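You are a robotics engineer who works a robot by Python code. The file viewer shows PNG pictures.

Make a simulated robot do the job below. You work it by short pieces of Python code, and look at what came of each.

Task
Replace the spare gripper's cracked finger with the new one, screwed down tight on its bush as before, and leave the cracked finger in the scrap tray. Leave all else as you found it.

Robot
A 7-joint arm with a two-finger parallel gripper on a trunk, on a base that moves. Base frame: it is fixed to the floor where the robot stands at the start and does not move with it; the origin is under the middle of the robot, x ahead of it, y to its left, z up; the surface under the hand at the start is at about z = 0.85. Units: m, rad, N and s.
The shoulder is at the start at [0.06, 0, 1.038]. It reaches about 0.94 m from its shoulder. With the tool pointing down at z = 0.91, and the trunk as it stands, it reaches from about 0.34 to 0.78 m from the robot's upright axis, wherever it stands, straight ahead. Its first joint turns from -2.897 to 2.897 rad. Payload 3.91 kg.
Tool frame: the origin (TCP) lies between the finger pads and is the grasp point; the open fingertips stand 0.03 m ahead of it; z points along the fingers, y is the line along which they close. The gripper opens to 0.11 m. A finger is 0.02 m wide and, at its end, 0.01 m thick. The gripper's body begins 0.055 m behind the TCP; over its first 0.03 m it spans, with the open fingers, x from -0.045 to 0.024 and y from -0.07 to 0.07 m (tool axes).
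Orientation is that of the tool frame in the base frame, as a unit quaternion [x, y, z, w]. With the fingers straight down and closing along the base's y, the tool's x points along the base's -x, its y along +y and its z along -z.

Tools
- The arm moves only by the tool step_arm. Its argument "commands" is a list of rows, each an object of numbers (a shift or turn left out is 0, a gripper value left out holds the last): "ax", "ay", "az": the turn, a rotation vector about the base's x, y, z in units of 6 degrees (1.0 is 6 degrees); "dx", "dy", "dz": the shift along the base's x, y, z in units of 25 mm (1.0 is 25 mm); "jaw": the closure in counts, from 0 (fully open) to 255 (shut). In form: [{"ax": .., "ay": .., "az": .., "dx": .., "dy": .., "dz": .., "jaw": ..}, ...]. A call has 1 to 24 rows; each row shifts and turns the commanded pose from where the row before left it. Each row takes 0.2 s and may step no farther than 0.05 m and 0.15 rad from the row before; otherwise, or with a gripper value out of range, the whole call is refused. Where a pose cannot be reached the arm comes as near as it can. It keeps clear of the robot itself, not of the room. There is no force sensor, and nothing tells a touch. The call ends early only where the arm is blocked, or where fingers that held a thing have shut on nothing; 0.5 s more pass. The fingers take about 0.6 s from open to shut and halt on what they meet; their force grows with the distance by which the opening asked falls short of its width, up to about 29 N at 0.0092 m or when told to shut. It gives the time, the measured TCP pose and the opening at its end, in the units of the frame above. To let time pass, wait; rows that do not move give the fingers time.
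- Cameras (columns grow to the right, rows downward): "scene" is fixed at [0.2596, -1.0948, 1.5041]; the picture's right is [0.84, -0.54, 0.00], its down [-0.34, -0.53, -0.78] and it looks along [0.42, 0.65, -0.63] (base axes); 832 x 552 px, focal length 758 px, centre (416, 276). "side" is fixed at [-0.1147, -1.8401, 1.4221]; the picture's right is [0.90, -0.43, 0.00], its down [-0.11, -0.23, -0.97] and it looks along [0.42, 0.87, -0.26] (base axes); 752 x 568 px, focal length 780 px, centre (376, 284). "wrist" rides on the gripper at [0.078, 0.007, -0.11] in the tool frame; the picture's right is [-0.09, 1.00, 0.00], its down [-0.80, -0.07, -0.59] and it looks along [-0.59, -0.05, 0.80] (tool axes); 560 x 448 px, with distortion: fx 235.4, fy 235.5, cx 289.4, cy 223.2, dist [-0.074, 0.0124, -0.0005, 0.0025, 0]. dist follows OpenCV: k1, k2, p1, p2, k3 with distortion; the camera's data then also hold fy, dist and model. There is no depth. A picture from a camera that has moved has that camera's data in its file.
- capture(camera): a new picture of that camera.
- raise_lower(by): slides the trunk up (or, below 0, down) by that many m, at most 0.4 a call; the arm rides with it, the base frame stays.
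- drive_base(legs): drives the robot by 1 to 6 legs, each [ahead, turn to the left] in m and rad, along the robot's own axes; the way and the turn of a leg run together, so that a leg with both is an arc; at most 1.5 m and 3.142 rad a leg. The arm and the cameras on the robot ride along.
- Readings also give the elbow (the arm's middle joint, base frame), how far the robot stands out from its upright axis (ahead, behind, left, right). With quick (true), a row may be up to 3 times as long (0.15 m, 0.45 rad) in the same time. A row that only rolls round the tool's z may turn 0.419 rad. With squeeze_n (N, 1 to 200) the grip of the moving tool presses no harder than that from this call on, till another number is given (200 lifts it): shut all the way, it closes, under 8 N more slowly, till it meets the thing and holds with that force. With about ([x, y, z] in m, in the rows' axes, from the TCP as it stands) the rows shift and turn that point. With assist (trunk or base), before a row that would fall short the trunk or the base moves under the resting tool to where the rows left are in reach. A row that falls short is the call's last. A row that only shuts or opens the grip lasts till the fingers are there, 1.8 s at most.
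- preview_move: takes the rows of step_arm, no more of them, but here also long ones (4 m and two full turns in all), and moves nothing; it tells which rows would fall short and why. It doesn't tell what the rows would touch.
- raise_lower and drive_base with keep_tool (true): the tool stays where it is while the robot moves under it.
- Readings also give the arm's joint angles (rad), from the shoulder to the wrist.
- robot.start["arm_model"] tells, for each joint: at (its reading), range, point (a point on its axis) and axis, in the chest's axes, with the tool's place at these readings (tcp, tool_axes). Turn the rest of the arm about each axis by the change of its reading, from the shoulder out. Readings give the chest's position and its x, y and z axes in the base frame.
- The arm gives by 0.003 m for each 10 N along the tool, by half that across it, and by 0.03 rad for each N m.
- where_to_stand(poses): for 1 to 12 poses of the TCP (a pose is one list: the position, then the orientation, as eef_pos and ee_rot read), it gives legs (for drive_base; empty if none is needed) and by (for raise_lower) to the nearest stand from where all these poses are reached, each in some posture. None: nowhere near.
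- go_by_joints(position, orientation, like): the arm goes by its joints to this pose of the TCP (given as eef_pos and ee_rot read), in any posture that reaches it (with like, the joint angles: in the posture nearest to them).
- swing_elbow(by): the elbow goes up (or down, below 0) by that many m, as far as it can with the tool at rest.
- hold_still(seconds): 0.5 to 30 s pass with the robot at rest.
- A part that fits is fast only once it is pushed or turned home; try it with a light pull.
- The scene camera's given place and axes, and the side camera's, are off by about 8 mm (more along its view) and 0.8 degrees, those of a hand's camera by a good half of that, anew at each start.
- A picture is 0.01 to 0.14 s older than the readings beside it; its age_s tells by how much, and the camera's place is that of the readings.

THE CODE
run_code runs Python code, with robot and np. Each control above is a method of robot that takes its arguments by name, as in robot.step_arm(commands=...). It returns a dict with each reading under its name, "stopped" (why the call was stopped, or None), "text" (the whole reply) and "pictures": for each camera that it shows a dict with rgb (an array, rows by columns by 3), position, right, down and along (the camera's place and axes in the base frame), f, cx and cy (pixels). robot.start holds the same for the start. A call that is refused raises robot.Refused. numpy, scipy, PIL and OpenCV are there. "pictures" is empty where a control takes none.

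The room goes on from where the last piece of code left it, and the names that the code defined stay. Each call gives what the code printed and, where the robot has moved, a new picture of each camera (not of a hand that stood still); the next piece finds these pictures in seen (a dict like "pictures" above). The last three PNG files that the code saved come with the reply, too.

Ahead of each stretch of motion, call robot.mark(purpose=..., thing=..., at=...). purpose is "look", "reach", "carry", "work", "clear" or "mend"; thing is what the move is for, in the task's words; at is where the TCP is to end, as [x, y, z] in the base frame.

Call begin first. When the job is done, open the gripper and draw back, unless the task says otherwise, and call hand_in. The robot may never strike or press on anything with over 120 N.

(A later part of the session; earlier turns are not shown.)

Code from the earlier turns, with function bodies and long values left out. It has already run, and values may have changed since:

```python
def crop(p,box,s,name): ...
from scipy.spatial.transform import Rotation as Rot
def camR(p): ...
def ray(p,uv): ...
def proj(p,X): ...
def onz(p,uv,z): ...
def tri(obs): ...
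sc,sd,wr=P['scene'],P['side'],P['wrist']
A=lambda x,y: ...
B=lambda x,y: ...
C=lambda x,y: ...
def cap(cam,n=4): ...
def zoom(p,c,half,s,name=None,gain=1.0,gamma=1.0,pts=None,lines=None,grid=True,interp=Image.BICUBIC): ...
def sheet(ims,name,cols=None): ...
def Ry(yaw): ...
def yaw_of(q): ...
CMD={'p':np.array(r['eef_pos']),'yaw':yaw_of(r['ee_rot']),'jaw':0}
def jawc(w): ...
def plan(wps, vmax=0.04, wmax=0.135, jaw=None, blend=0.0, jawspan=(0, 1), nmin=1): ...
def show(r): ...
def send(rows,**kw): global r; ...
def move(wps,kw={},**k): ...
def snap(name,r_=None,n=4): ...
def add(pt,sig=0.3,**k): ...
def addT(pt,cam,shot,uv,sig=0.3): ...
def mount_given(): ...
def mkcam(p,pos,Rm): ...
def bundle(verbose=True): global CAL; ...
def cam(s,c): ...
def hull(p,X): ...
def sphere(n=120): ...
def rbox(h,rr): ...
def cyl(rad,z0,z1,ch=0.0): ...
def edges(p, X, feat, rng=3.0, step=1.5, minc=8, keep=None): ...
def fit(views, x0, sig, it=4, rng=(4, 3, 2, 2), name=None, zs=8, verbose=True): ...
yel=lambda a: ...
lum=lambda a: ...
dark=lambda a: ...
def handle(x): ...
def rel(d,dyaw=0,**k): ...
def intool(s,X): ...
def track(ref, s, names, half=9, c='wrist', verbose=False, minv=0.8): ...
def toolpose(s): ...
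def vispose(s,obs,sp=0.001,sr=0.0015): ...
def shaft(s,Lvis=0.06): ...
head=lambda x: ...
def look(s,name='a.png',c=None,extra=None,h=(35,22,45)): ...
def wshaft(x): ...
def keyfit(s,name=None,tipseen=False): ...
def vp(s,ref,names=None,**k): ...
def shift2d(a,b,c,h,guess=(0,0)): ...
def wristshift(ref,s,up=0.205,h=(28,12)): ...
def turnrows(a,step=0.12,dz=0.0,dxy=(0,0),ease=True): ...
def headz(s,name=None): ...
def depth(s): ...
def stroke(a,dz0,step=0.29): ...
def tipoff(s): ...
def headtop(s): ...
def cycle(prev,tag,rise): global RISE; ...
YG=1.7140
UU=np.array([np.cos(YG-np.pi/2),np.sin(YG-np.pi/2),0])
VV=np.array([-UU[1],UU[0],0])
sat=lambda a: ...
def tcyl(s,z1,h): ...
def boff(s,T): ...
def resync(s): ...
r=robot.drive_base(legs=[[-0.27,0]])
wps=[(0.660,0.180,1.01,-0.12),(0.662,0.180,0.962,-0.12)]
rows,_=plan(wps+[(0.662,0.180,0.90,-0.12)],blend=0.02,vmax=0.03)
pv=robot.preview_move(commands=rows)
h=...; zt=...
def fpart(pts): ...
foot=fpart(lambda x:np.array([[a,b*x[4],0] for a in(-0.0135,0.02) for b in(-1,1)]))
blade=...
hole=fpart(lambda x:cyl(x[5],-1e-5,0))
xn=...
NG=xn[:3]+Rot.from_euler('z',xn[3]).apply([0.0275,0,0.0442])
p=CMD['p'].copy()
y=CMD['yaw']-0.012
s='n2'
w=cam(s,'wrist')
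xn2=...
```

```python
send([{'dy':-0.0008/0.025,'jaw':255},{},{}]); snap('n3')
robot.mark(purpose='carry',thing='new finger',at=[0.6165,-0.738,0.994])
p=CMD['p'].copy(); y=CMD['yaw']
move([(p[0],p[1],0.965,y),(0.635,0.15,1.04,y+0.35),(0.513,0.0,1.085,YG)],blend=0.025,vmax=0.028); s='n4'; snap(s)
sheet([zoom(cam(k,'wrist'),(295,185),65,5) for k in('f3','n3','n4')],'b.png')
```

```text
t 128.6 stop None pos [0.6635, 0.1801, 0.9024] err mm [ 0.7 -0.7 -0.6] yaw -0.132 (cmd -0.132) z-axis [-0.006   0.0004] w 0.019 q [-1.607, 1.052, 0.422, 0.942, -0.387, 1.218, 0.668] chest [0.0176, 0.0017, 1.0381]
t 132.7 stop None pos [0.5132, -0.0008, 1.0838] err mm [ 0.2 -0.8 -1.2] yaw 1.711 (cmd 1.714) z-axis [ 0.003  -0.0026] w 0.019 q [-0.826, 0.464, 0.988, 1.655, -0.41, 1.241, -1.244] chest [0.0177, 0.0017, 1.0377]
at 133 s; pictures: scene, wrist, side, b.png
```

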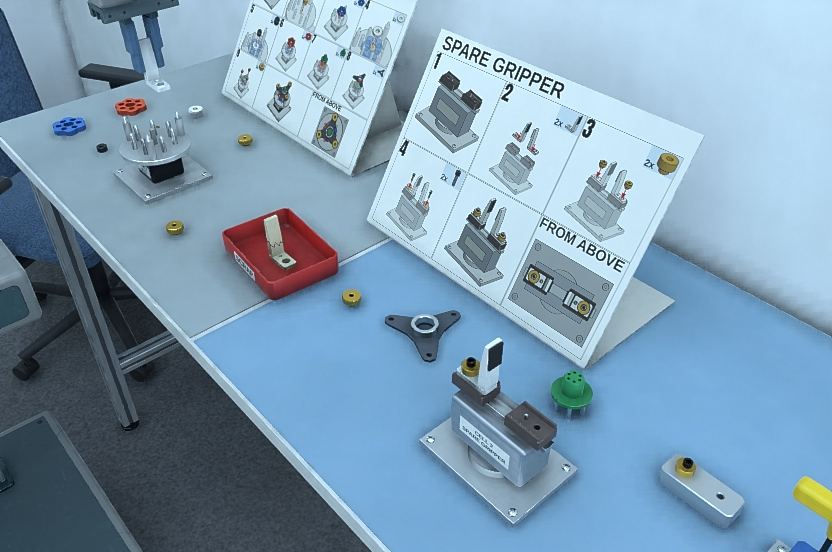

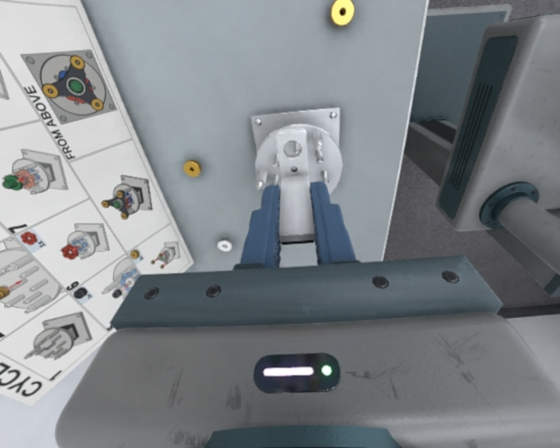

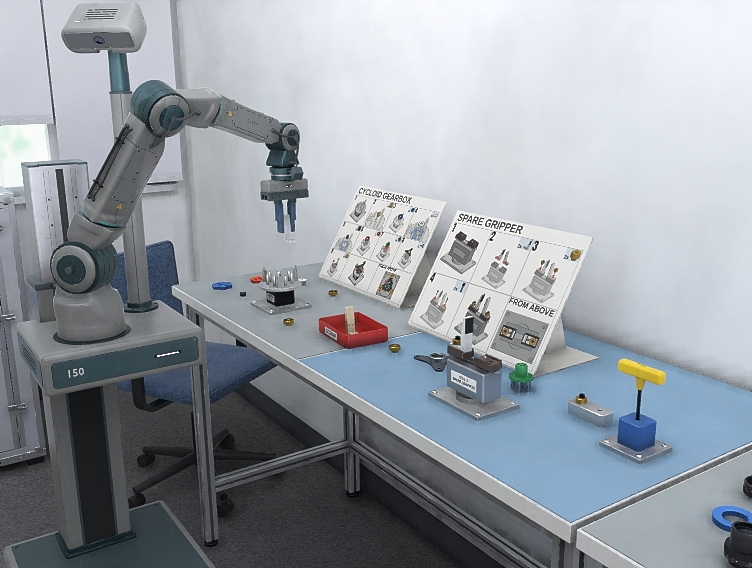

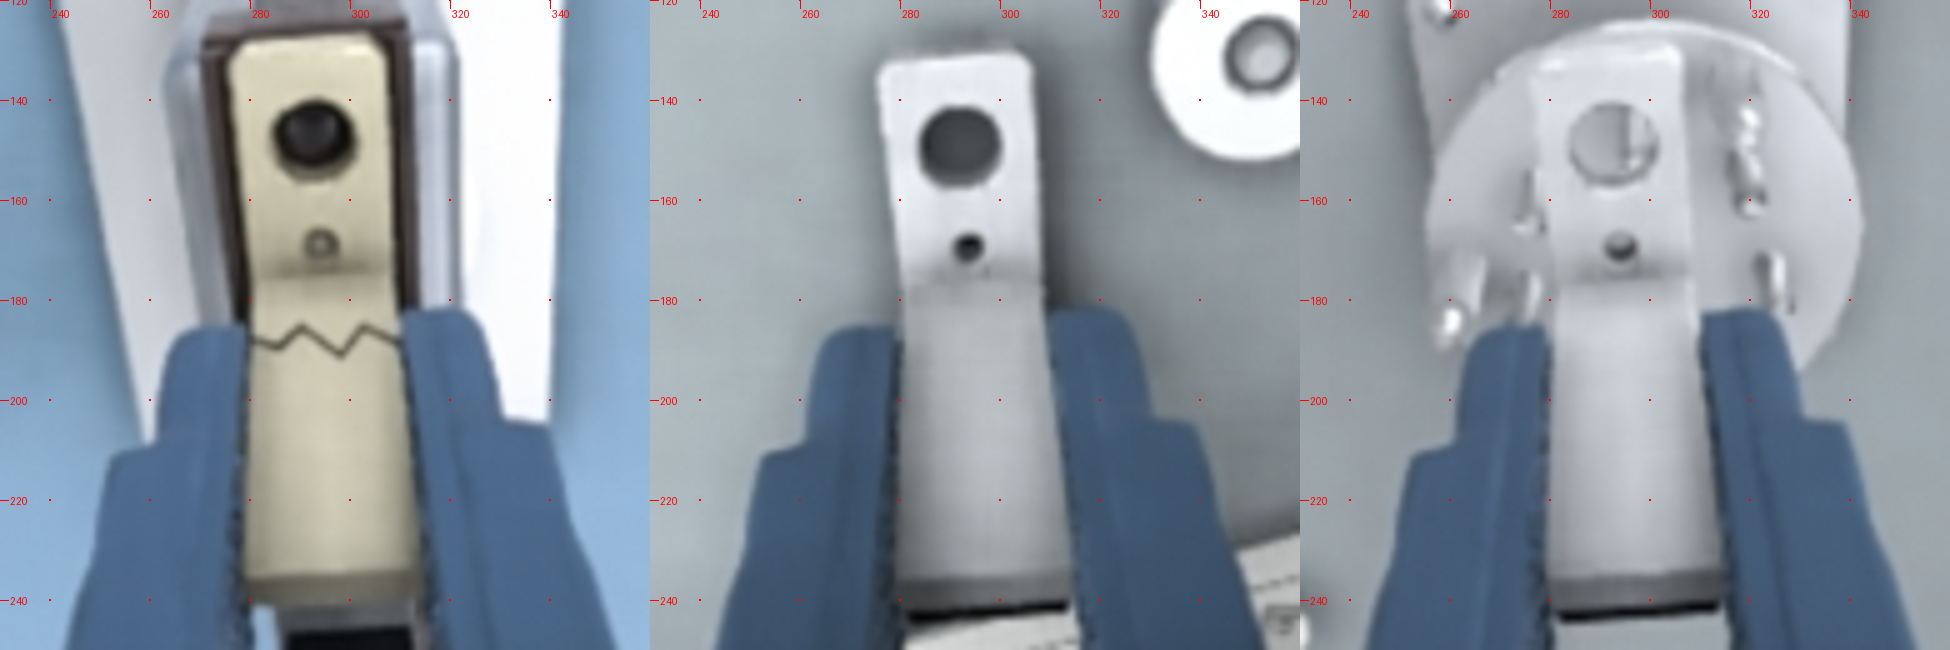

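```python
r=robot.drive_base(legs=[[0.747,0]]); print(r['text']); resync('m0'); vp('m0','f5',['c1','c2','c3','green','b2','b3'])
sheet([zoom(cam(k,'wrist'),(295,175),75,6) for k in('f5','m0')],'b.png')
```

```text
time: 136.7
eef_pos: [0.6261, -0.744, 1.0847]
ee_rot: [0.761, -0.649, 0.002, 0.0]
width: 0.019
joint angles: [-0.827, 0.464, 0.988, 1.655, -0.41, 1.241, -1.241]
elbow: [0.3154, -0.8918, 1.3674]
trunk travel left (down, up): [-0.483, 0.127]
robot x, y, heading: [0.1317, -0.7535, -1.41]
stands out: [0.257, 0.254, 0.546, 0.258]
chest position: [0.1308, -0.7525, 1.0384]
chest axes: [[0.1591, -0.9873, 0.0], [0.9873, 0.1591, -0.0002], [0.0002, 0.0, 1.0]]
{'p': array([ 0.6264, -0.7438,  1.0844]), 'yaw': np.float64(1.7295745445928739), 'jaw': 255}
vis m0 6 pts corr [ 0.3  0.   0.3  0.3 -0.1  0.2] pos [ 0.6267 -0.7438  1.0846] minus cmd [0.3 0.  0.3] zax [ 0.0044 -0.0016] cost 1.8
at 137 s; pictures: scene, wrist, side, b.png
```

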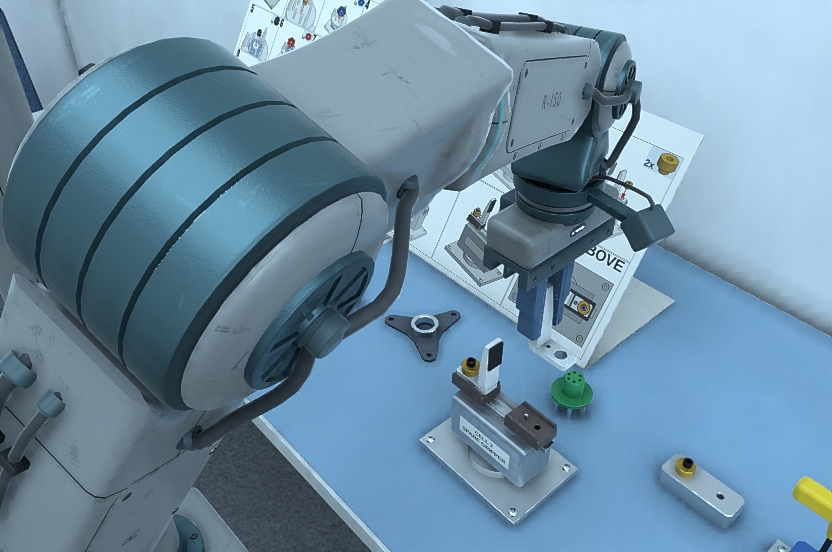

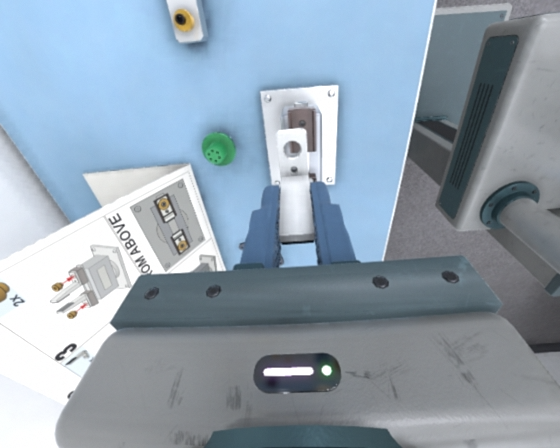

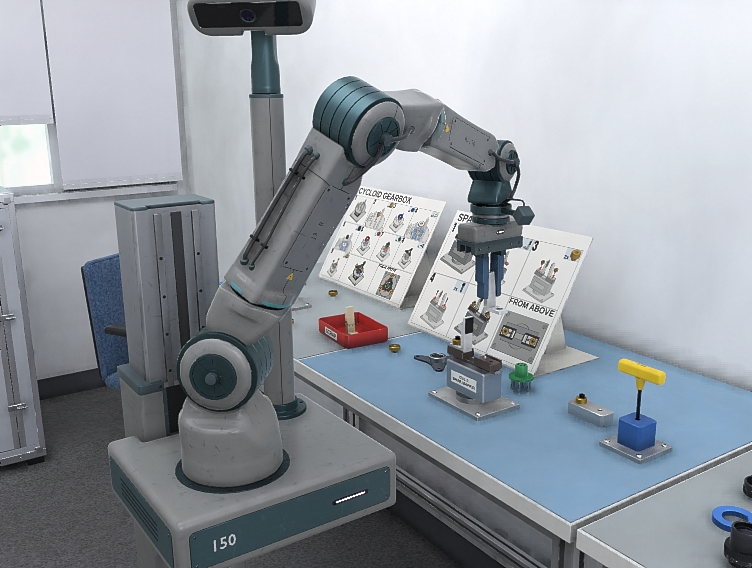

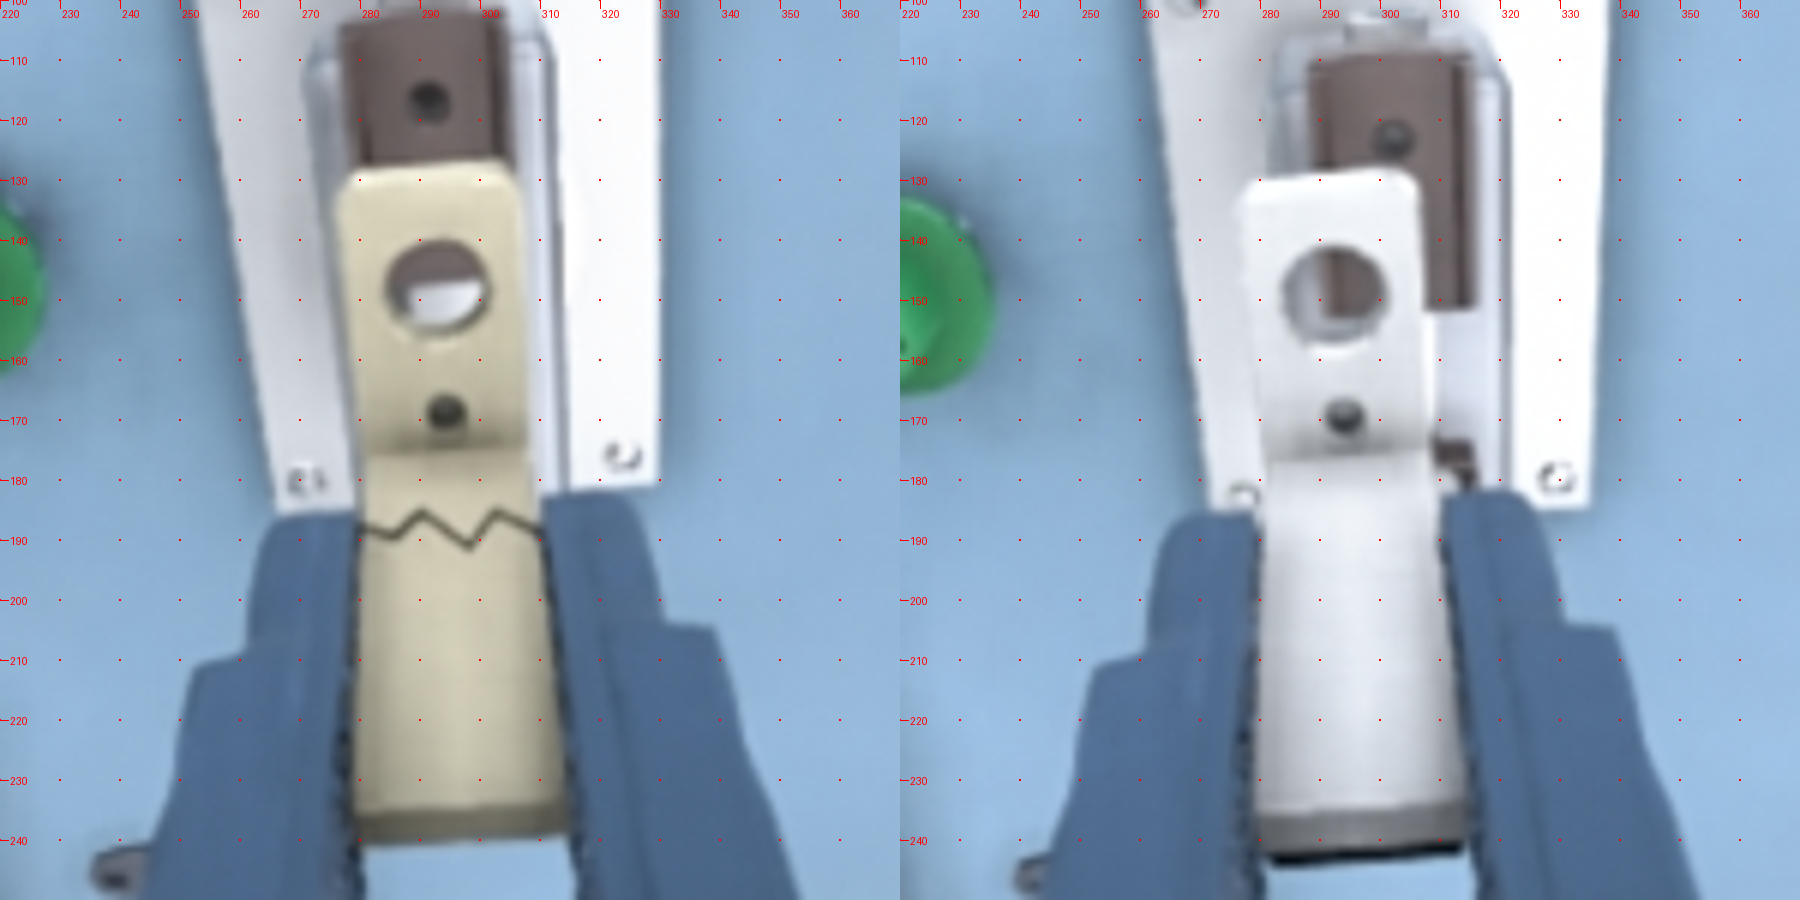

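```python
def toolray(uv,z):
    o,d=ray(mkcam(wr,CAL['mt'],CAL['mR']),uv); return o+d*(z-o[2])/d[2]
t3,R3=toolpose('f3'); DOW=t3+R3@toolray((294.2,168.8),0.0442); BIG=t3+R3@toolray((292.8,148.1),0.0442)
FS=toolray((294.1,169.6),0.0448); FB=toolray((292.5,149.1),0.0448); print(DOW,BIG,FS,FB,onz(cam('f5','scene'),(526.0,418.2),0.9418))
def foff(s): t,R=toolpose(s); return t+R@FS-DOW,t+R@FB-BIG
t,R=toolpose('m0'); yaw=YG-0.002; tgt=DOW+[0,0,0.0105]-Ry(yaw).apply(FS); d=tgt-t; p=CMD['p'].copy(); print(tgt)
move([(p[0]+d[0],p[1]+d[1],1.045,yaw),(*(p+d),yaw)],vmax=0.022,blend=0.015); s='m1'; snap(s); vp(s,'b1'); print(np.array(foff(s))*1000); look(s,c=DOW)
sheet([zoom(cam(k,'scene'),(530,415),35,10) for k in('f4','m1')],'b.png')
```

```text
[ 0.6185 -0.7519  0.9495] [ 0.6203 -0.7664  0.9495] [0.013  0.0002 0.0448] [0.0276 0.0002 0.0448] [ 0.6181 -0.7508  0.9418]
[ 0.6168 -0.739   1.0048]
t 138.2 stop None pos [0.6149, -0.7389, 1.0027] err mm [-1.6  0.1 -1.8] yaw 1.715 (cmd 1.712) z-axis [ 0.003  -0.0026] w 0.019 q [-0.869, 0.527, 0.925, 1.813, -0.487, 1.044, -1.143] chest [0.1308, -0.7522, 1.0384]
vis m1 3 pts corr [ 0.4  0.5 -0.  -0.1  0.  -1.1] pos [ 0.6161 -0.7387  1.003 ] minus cmd [-0.3  0.4 -1.5] zax [ 0.0026 -0.0028] cost 3.7
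[[-0.5308  0.2196  8.7703]
 [-0.3536  0.2541  8.7805]]
at 138 s; pictures: scene, wrist, side, a.png, b.png
```

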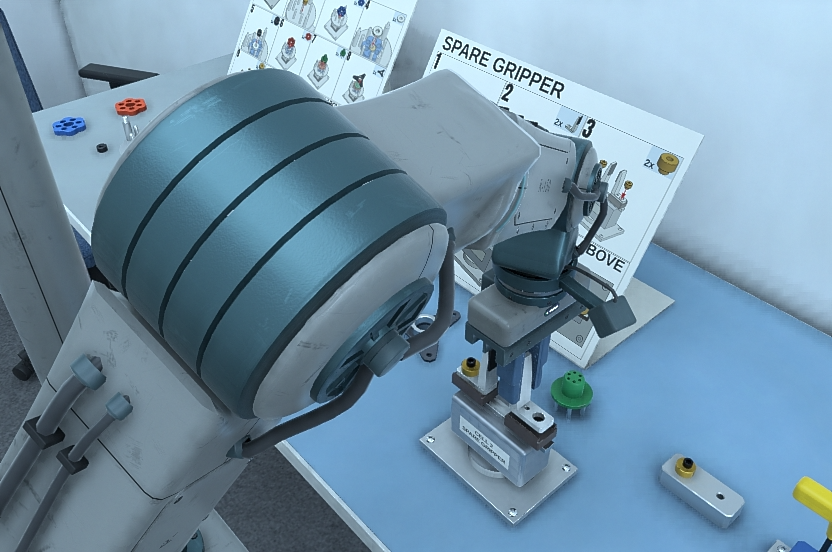

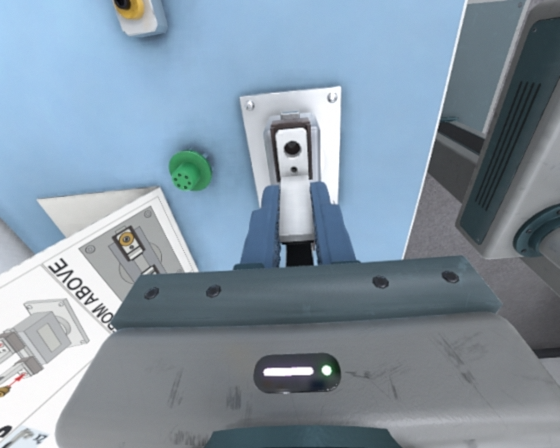

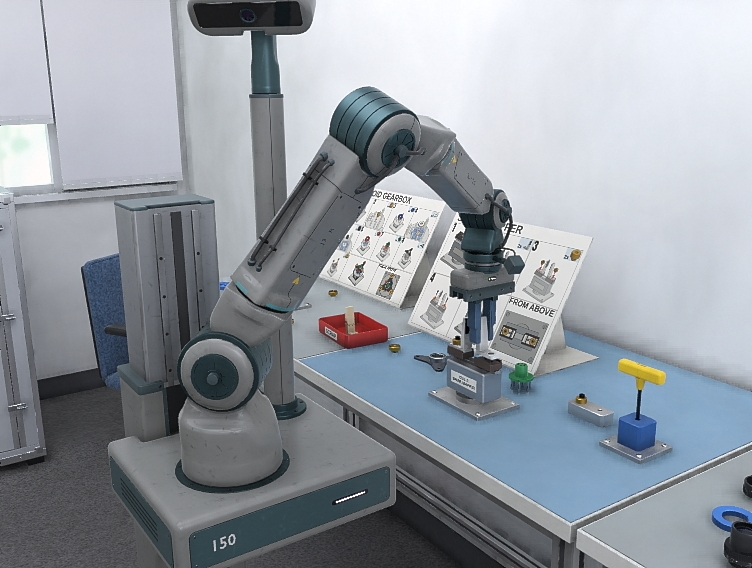

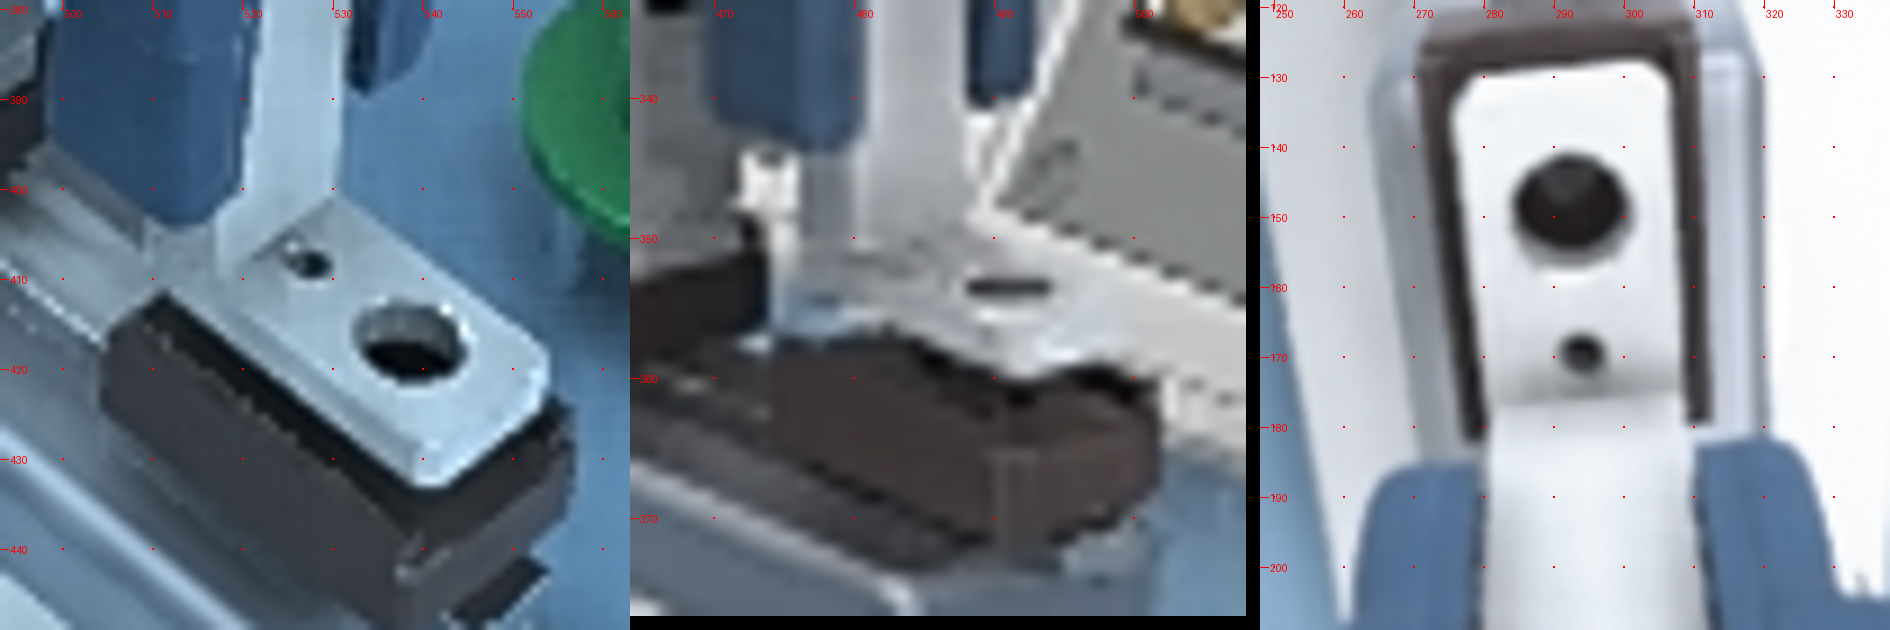

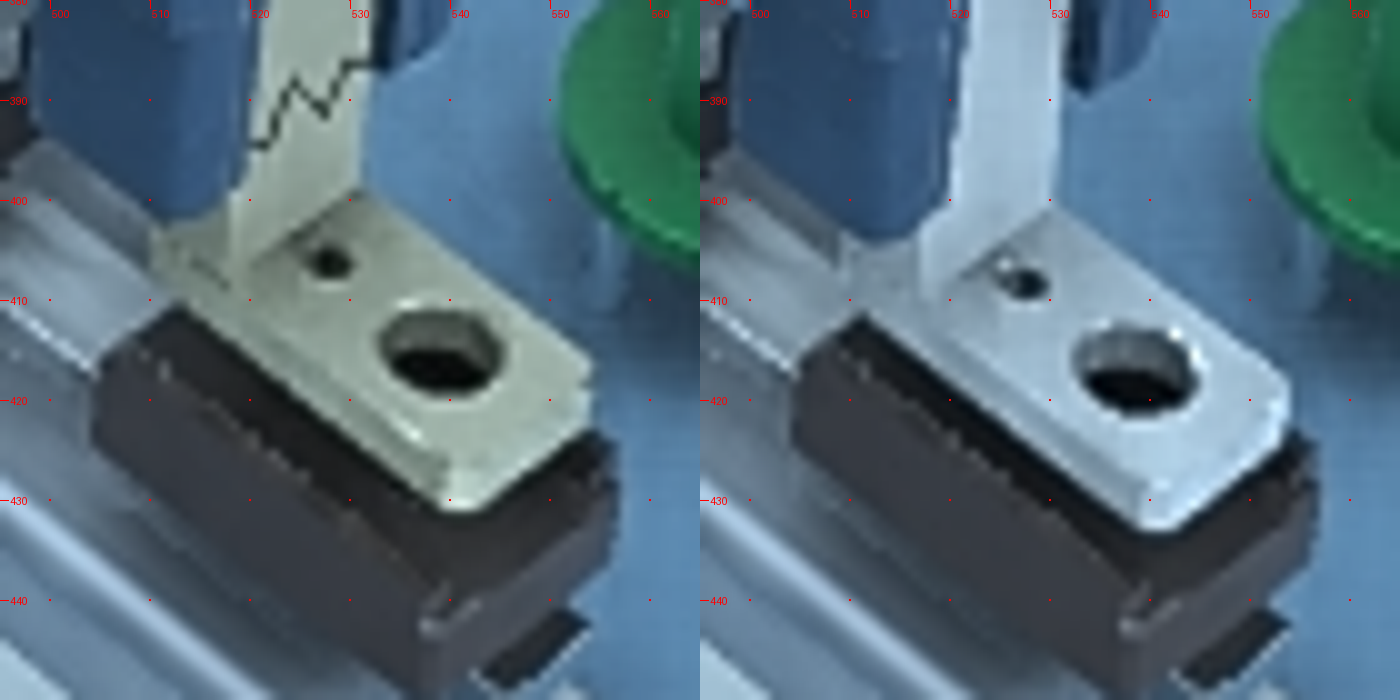

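```python
rel([0.0003,0.0,-0.009],nmin=4); s='m2'; snap(s); vp(s,'b1'); print(np.array(foff(s))*1000); look(s,c=DOW)
sheet([zoom(cam(k,'scene'),(530,415),35,10) for k in('f3',s)],'b.png')
```

```text
t 139.3 stop None pos [0.6148, -0.7386, 0.9943] err mm [-2.   0.4 -1.2] yaw 1.715 (cmd 1.712) z-axis [ 0.0032 -0.0054] w 0.019 q [-0.878, 0.539, 0.916, 1.82, -0.501, 1.03, -1.134] chest [0.1308, -0.7522, 1.0384]
vis m2 4 pts corr [ 0.8  0.5  0.1  0.2 -0.   0.1] pos [ 0.6166 -0.7389  0.9953] minus cmd [-0.2  0.2 -0.2] zax [ 0.0024 -0.0039] cost 1.1
[[-0.0539 -0.0195  1.0634]
 [ 0.1292  0.0159  1.0886]]
at 139 s; pictures: scene, wrist, side, a.png, b.png
```

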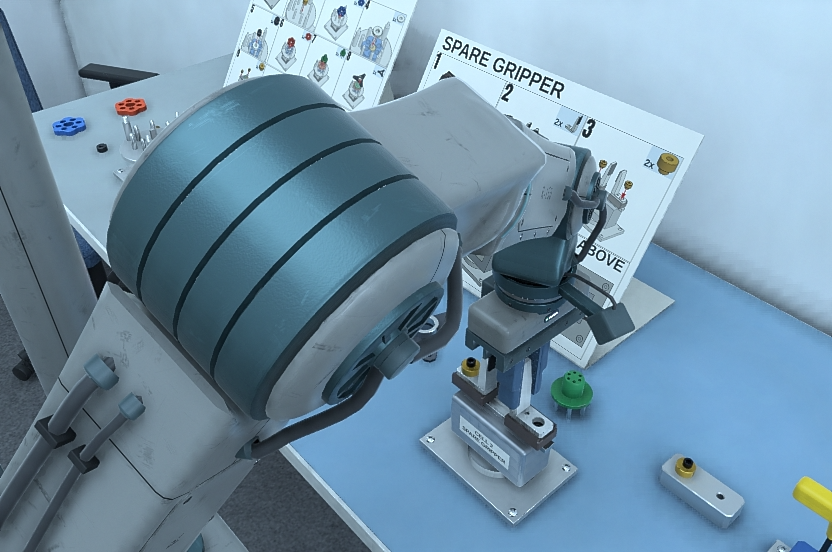

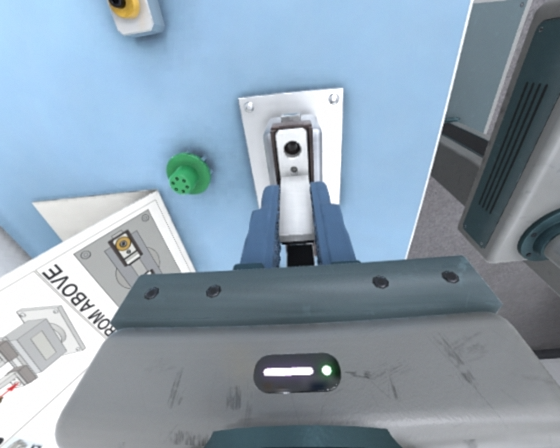

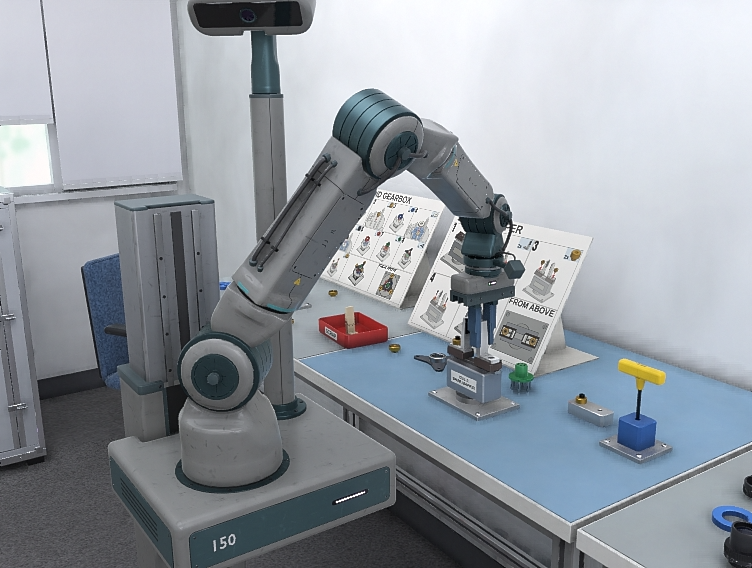

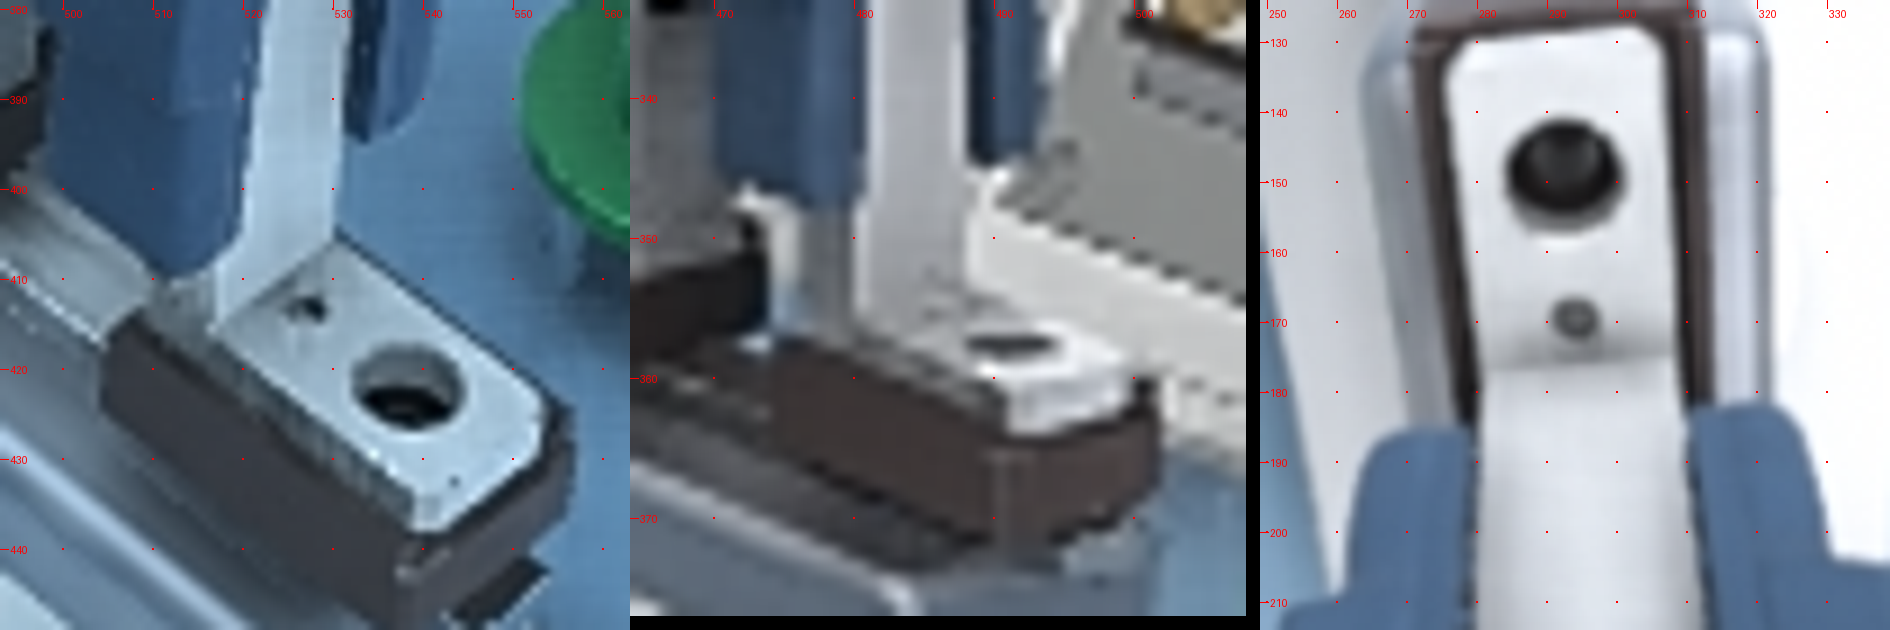

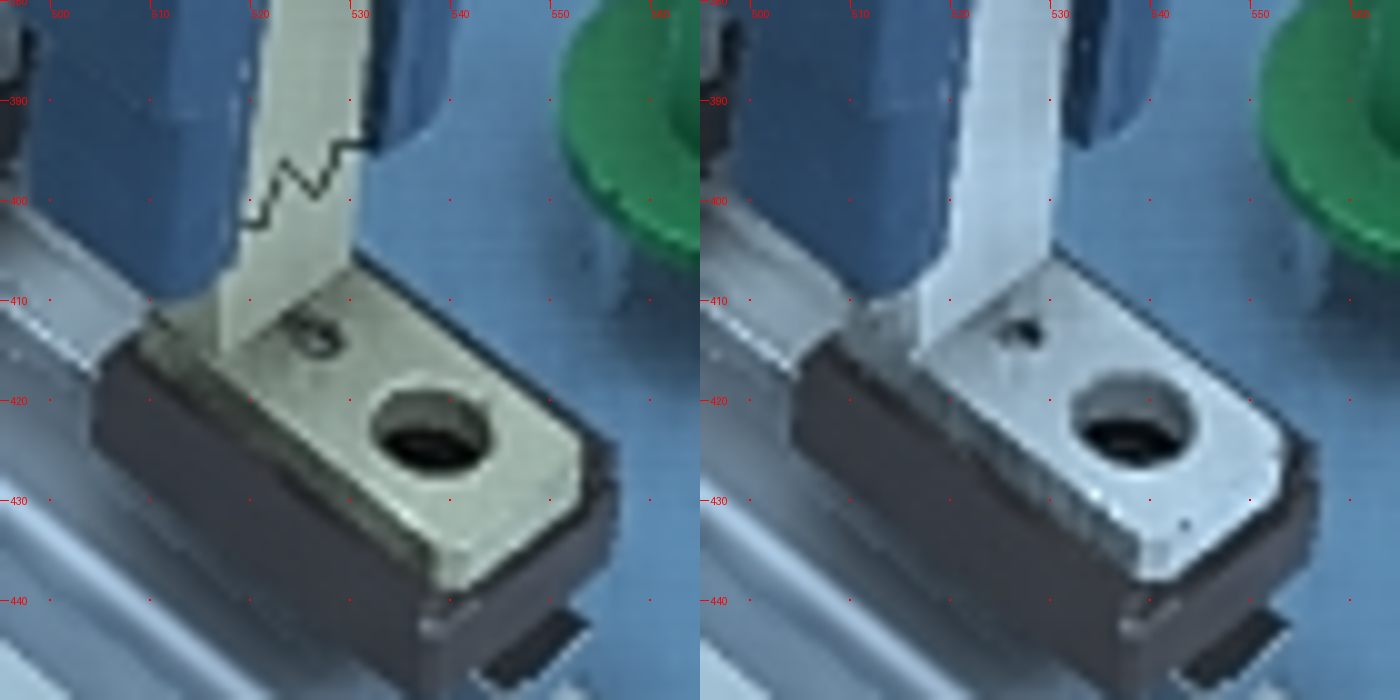

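```python
robot.mark(purpose='work',thing='new finger',at=[0.6166,-0.7389,0.994])
rel([0,0,-0.004],nmin=2); s='m3'; snap(s); vp(s,'b1'); print(np.array(foff(s))*1000)
sheet([zoom(cam(k,'scene'),(530,415),35,10) for k in('f3',s)]+[zoom(cam(k,'side'),(488,355),22,16) for k in('f3',s)],'b.png',2)
```

```text
t 139.9 stop None pos [0.6154, -0.739, 0.9945] err mm [-1.4  0.   3. ] yaw 1.715 (cmd 1.712) z-axis [ 0.0032 -0.0054] w 0.019 q [-0.881, 0.541, 0.913, 1.822, -0.504, 1.026, -1.131] chest [0.1303, -0.7522, 1.0386]
vis m3 4 pts corr [-0.2 -0.  -0.3 -0.2  0.1 -0.7] pos [ 0.6166 -0.7389  0.9947] minus cmd [-0.2  0.1  3.2] zax [ 0.0033 -0.0059] cost 1.7
[[-0.0021 -0.1549  0.4704]
 [ 0.1911 -0.1179  0.5259]]
at 140 s; pictures: scene, wrist, side, b.png
```

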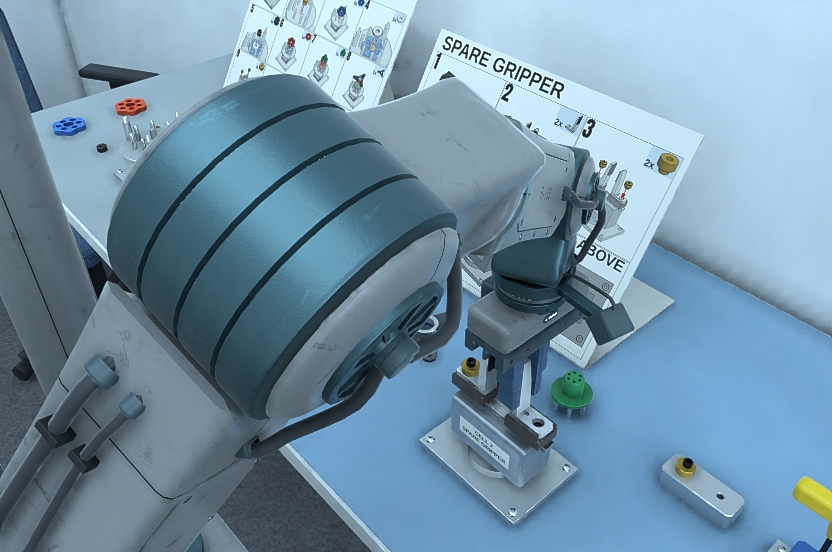

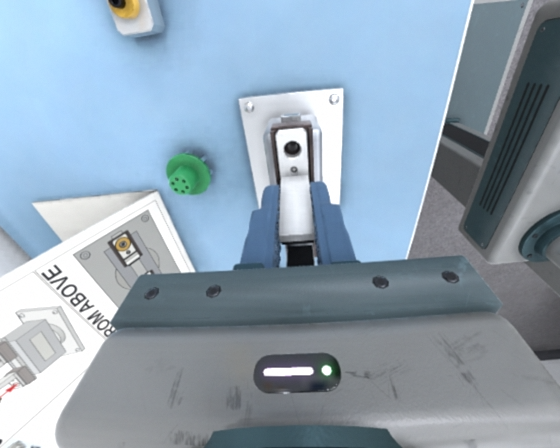

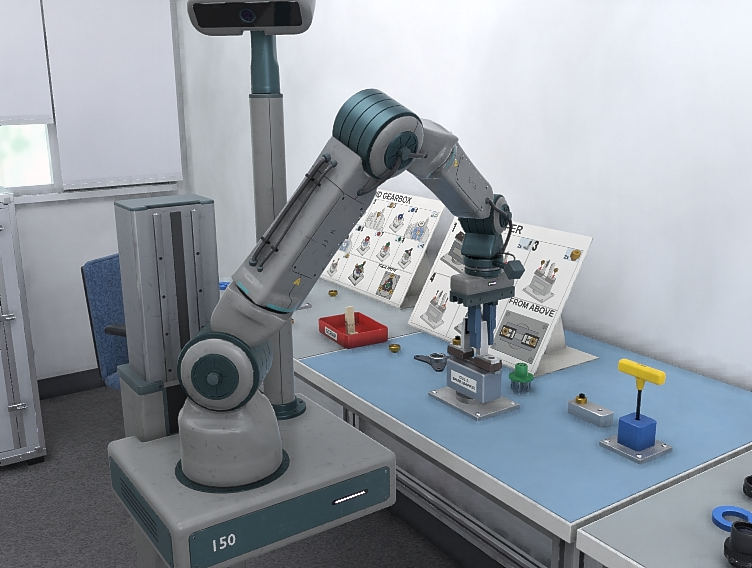

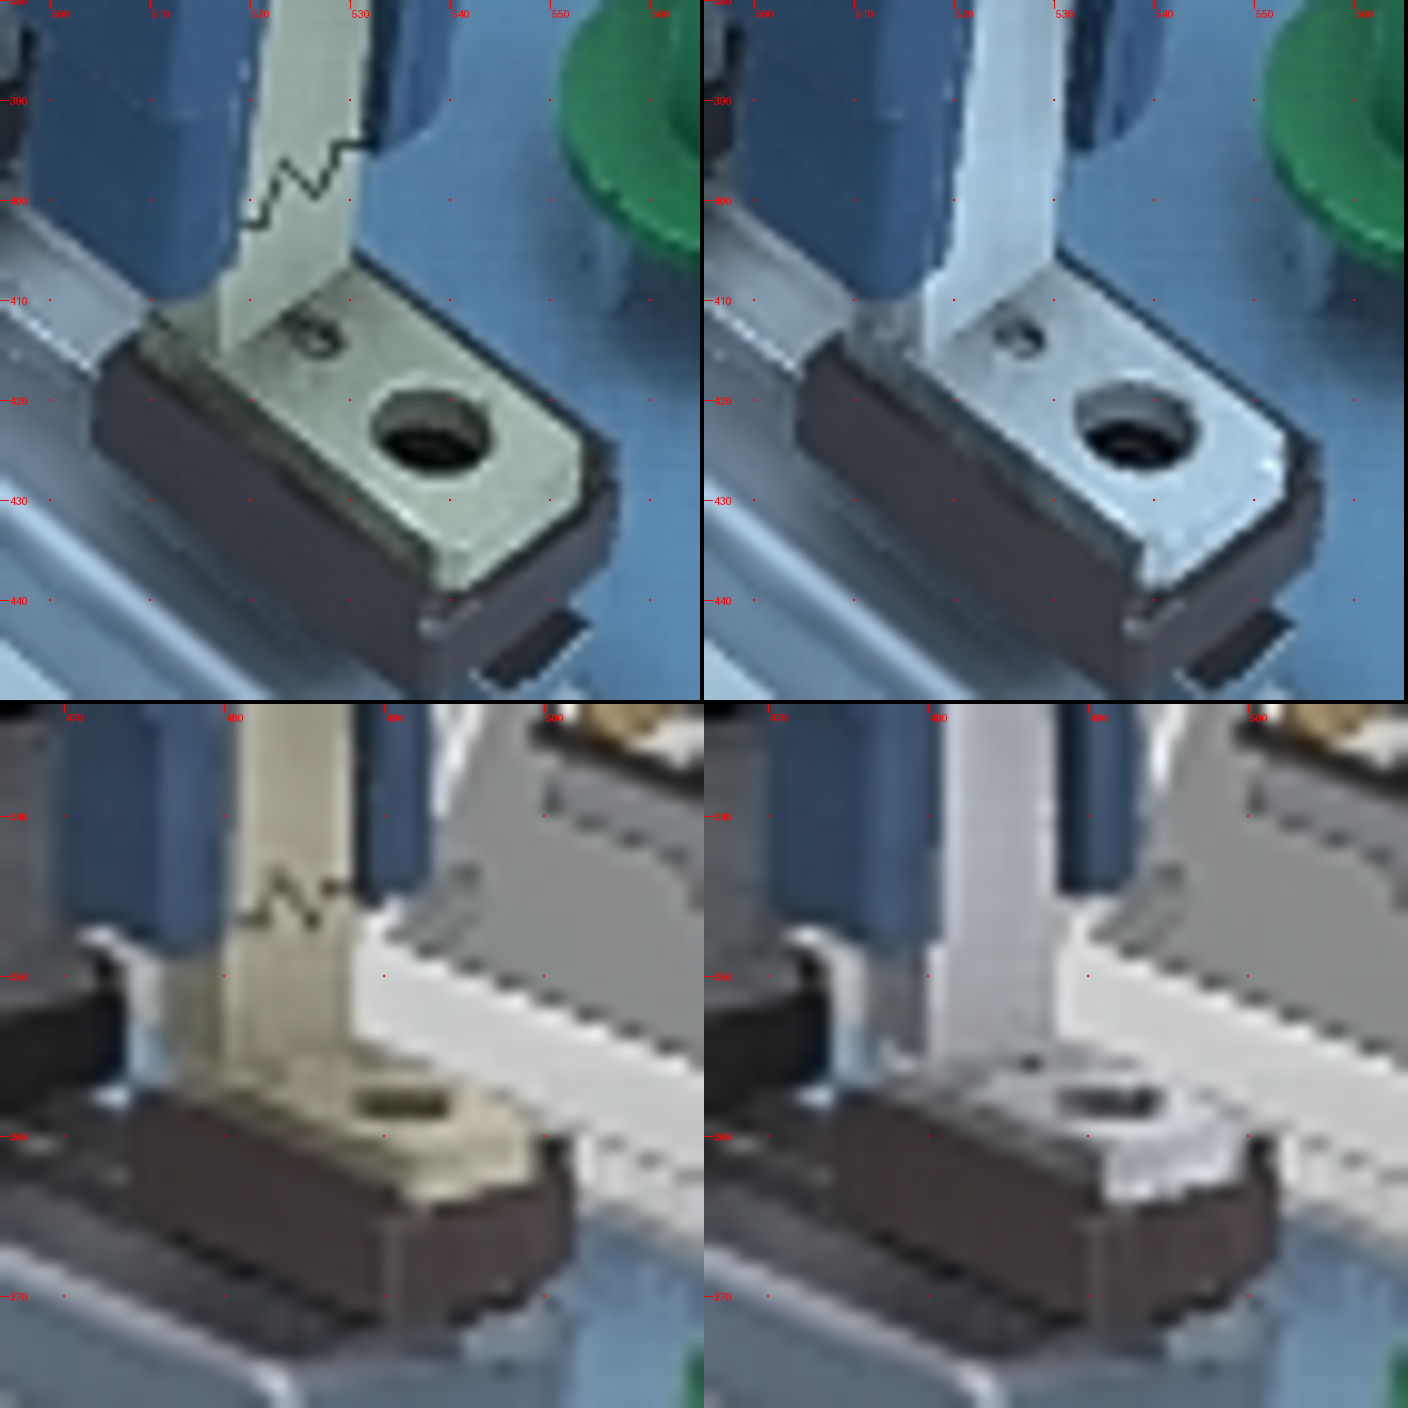

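```python
robot.mark(purpose='clear',thing='new finger',at=[0.624,-0.79,1.005])
send([{'dz':0.1},{'jaw':jawc(0.04)}]); s='m4'; snap(s); vp(s,'b1')
sheet([zoom(cam(k,'scene'),(528,400),45,8) for k in('f2',s)]+[zoom(cam(k,'wrist'),(293,155),45,8) for k in('f2',s)],'b.png',2)
ring=lambda x:cyl(x[3],x[2]-1e-5,x[2])+[x[0],x[1],0]
for k in('f1','f2','m2','m3','m4'): fit([(cam(k,'scene'),ring,dark,None),(cam(k,'wrist'),ring,dark,lambda q,n:n[1]<0.3)],[*BIG,0.0056],[.002,.002,.002,.0005],rng=(2,1.5))
```

```text
t 140.8 stop None pos [0.6155, -0.7392, 0.9942] err mm [-1.3 -0.2  0.2] yaw 1.715 (cmd 1.712) z-axis [0.0056 0.0004] w 0.0399 q [-0.874, 0.539, 0.916, 1.826, -0.501, 1.018, -1.136] chest [0.1308, -0.7522, 1.0384]
vis m4 3 pts corr [ 0.1  0.2  0.1 -0.3 -0.1 -0.1] pos [ 0.6169 -0.7388  0.9942] minus cmd [0.1 0.2 0.2] zax [0.0066 0.0002] cost 1.7
fit [0.62013, -0.76603, 0.94819, 0.00561] sd mm [0.07 0.12 0.2  0.06] [(22, -0.03, 0.15), (21, -0.01, 0.11)]
fit [0.62032, -0.76563, 0.94777, 0.00569] sd mm [0.06 0.1  0.19 0.05] [(22, -0.08, 0.12), (22, 0.04, 0.08)]
fit [0.62041, -0.76552, 0.94933, 0.00579] sd mm [0.07 0.12 0.2  0.06] [(23, 0.14, 0.15), (22, -0.05, 0.09)]
fit [0.62044, -0.76561, 0.9484, 0.0057] sd mm [0.06 0.11 0.18 0.06] [(23, -0.04, 0.09), (22, 0.01, 0.09)]
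fit [0.62062, -0.76549, 0.94806, 0.00562] sd mm [0.06 0.12 0.19 0.06] [(22, 0.02, 0.1), (21, -0.02, 0.07)]
at 141 s; pictures: scene, wrist, side, b.png
```

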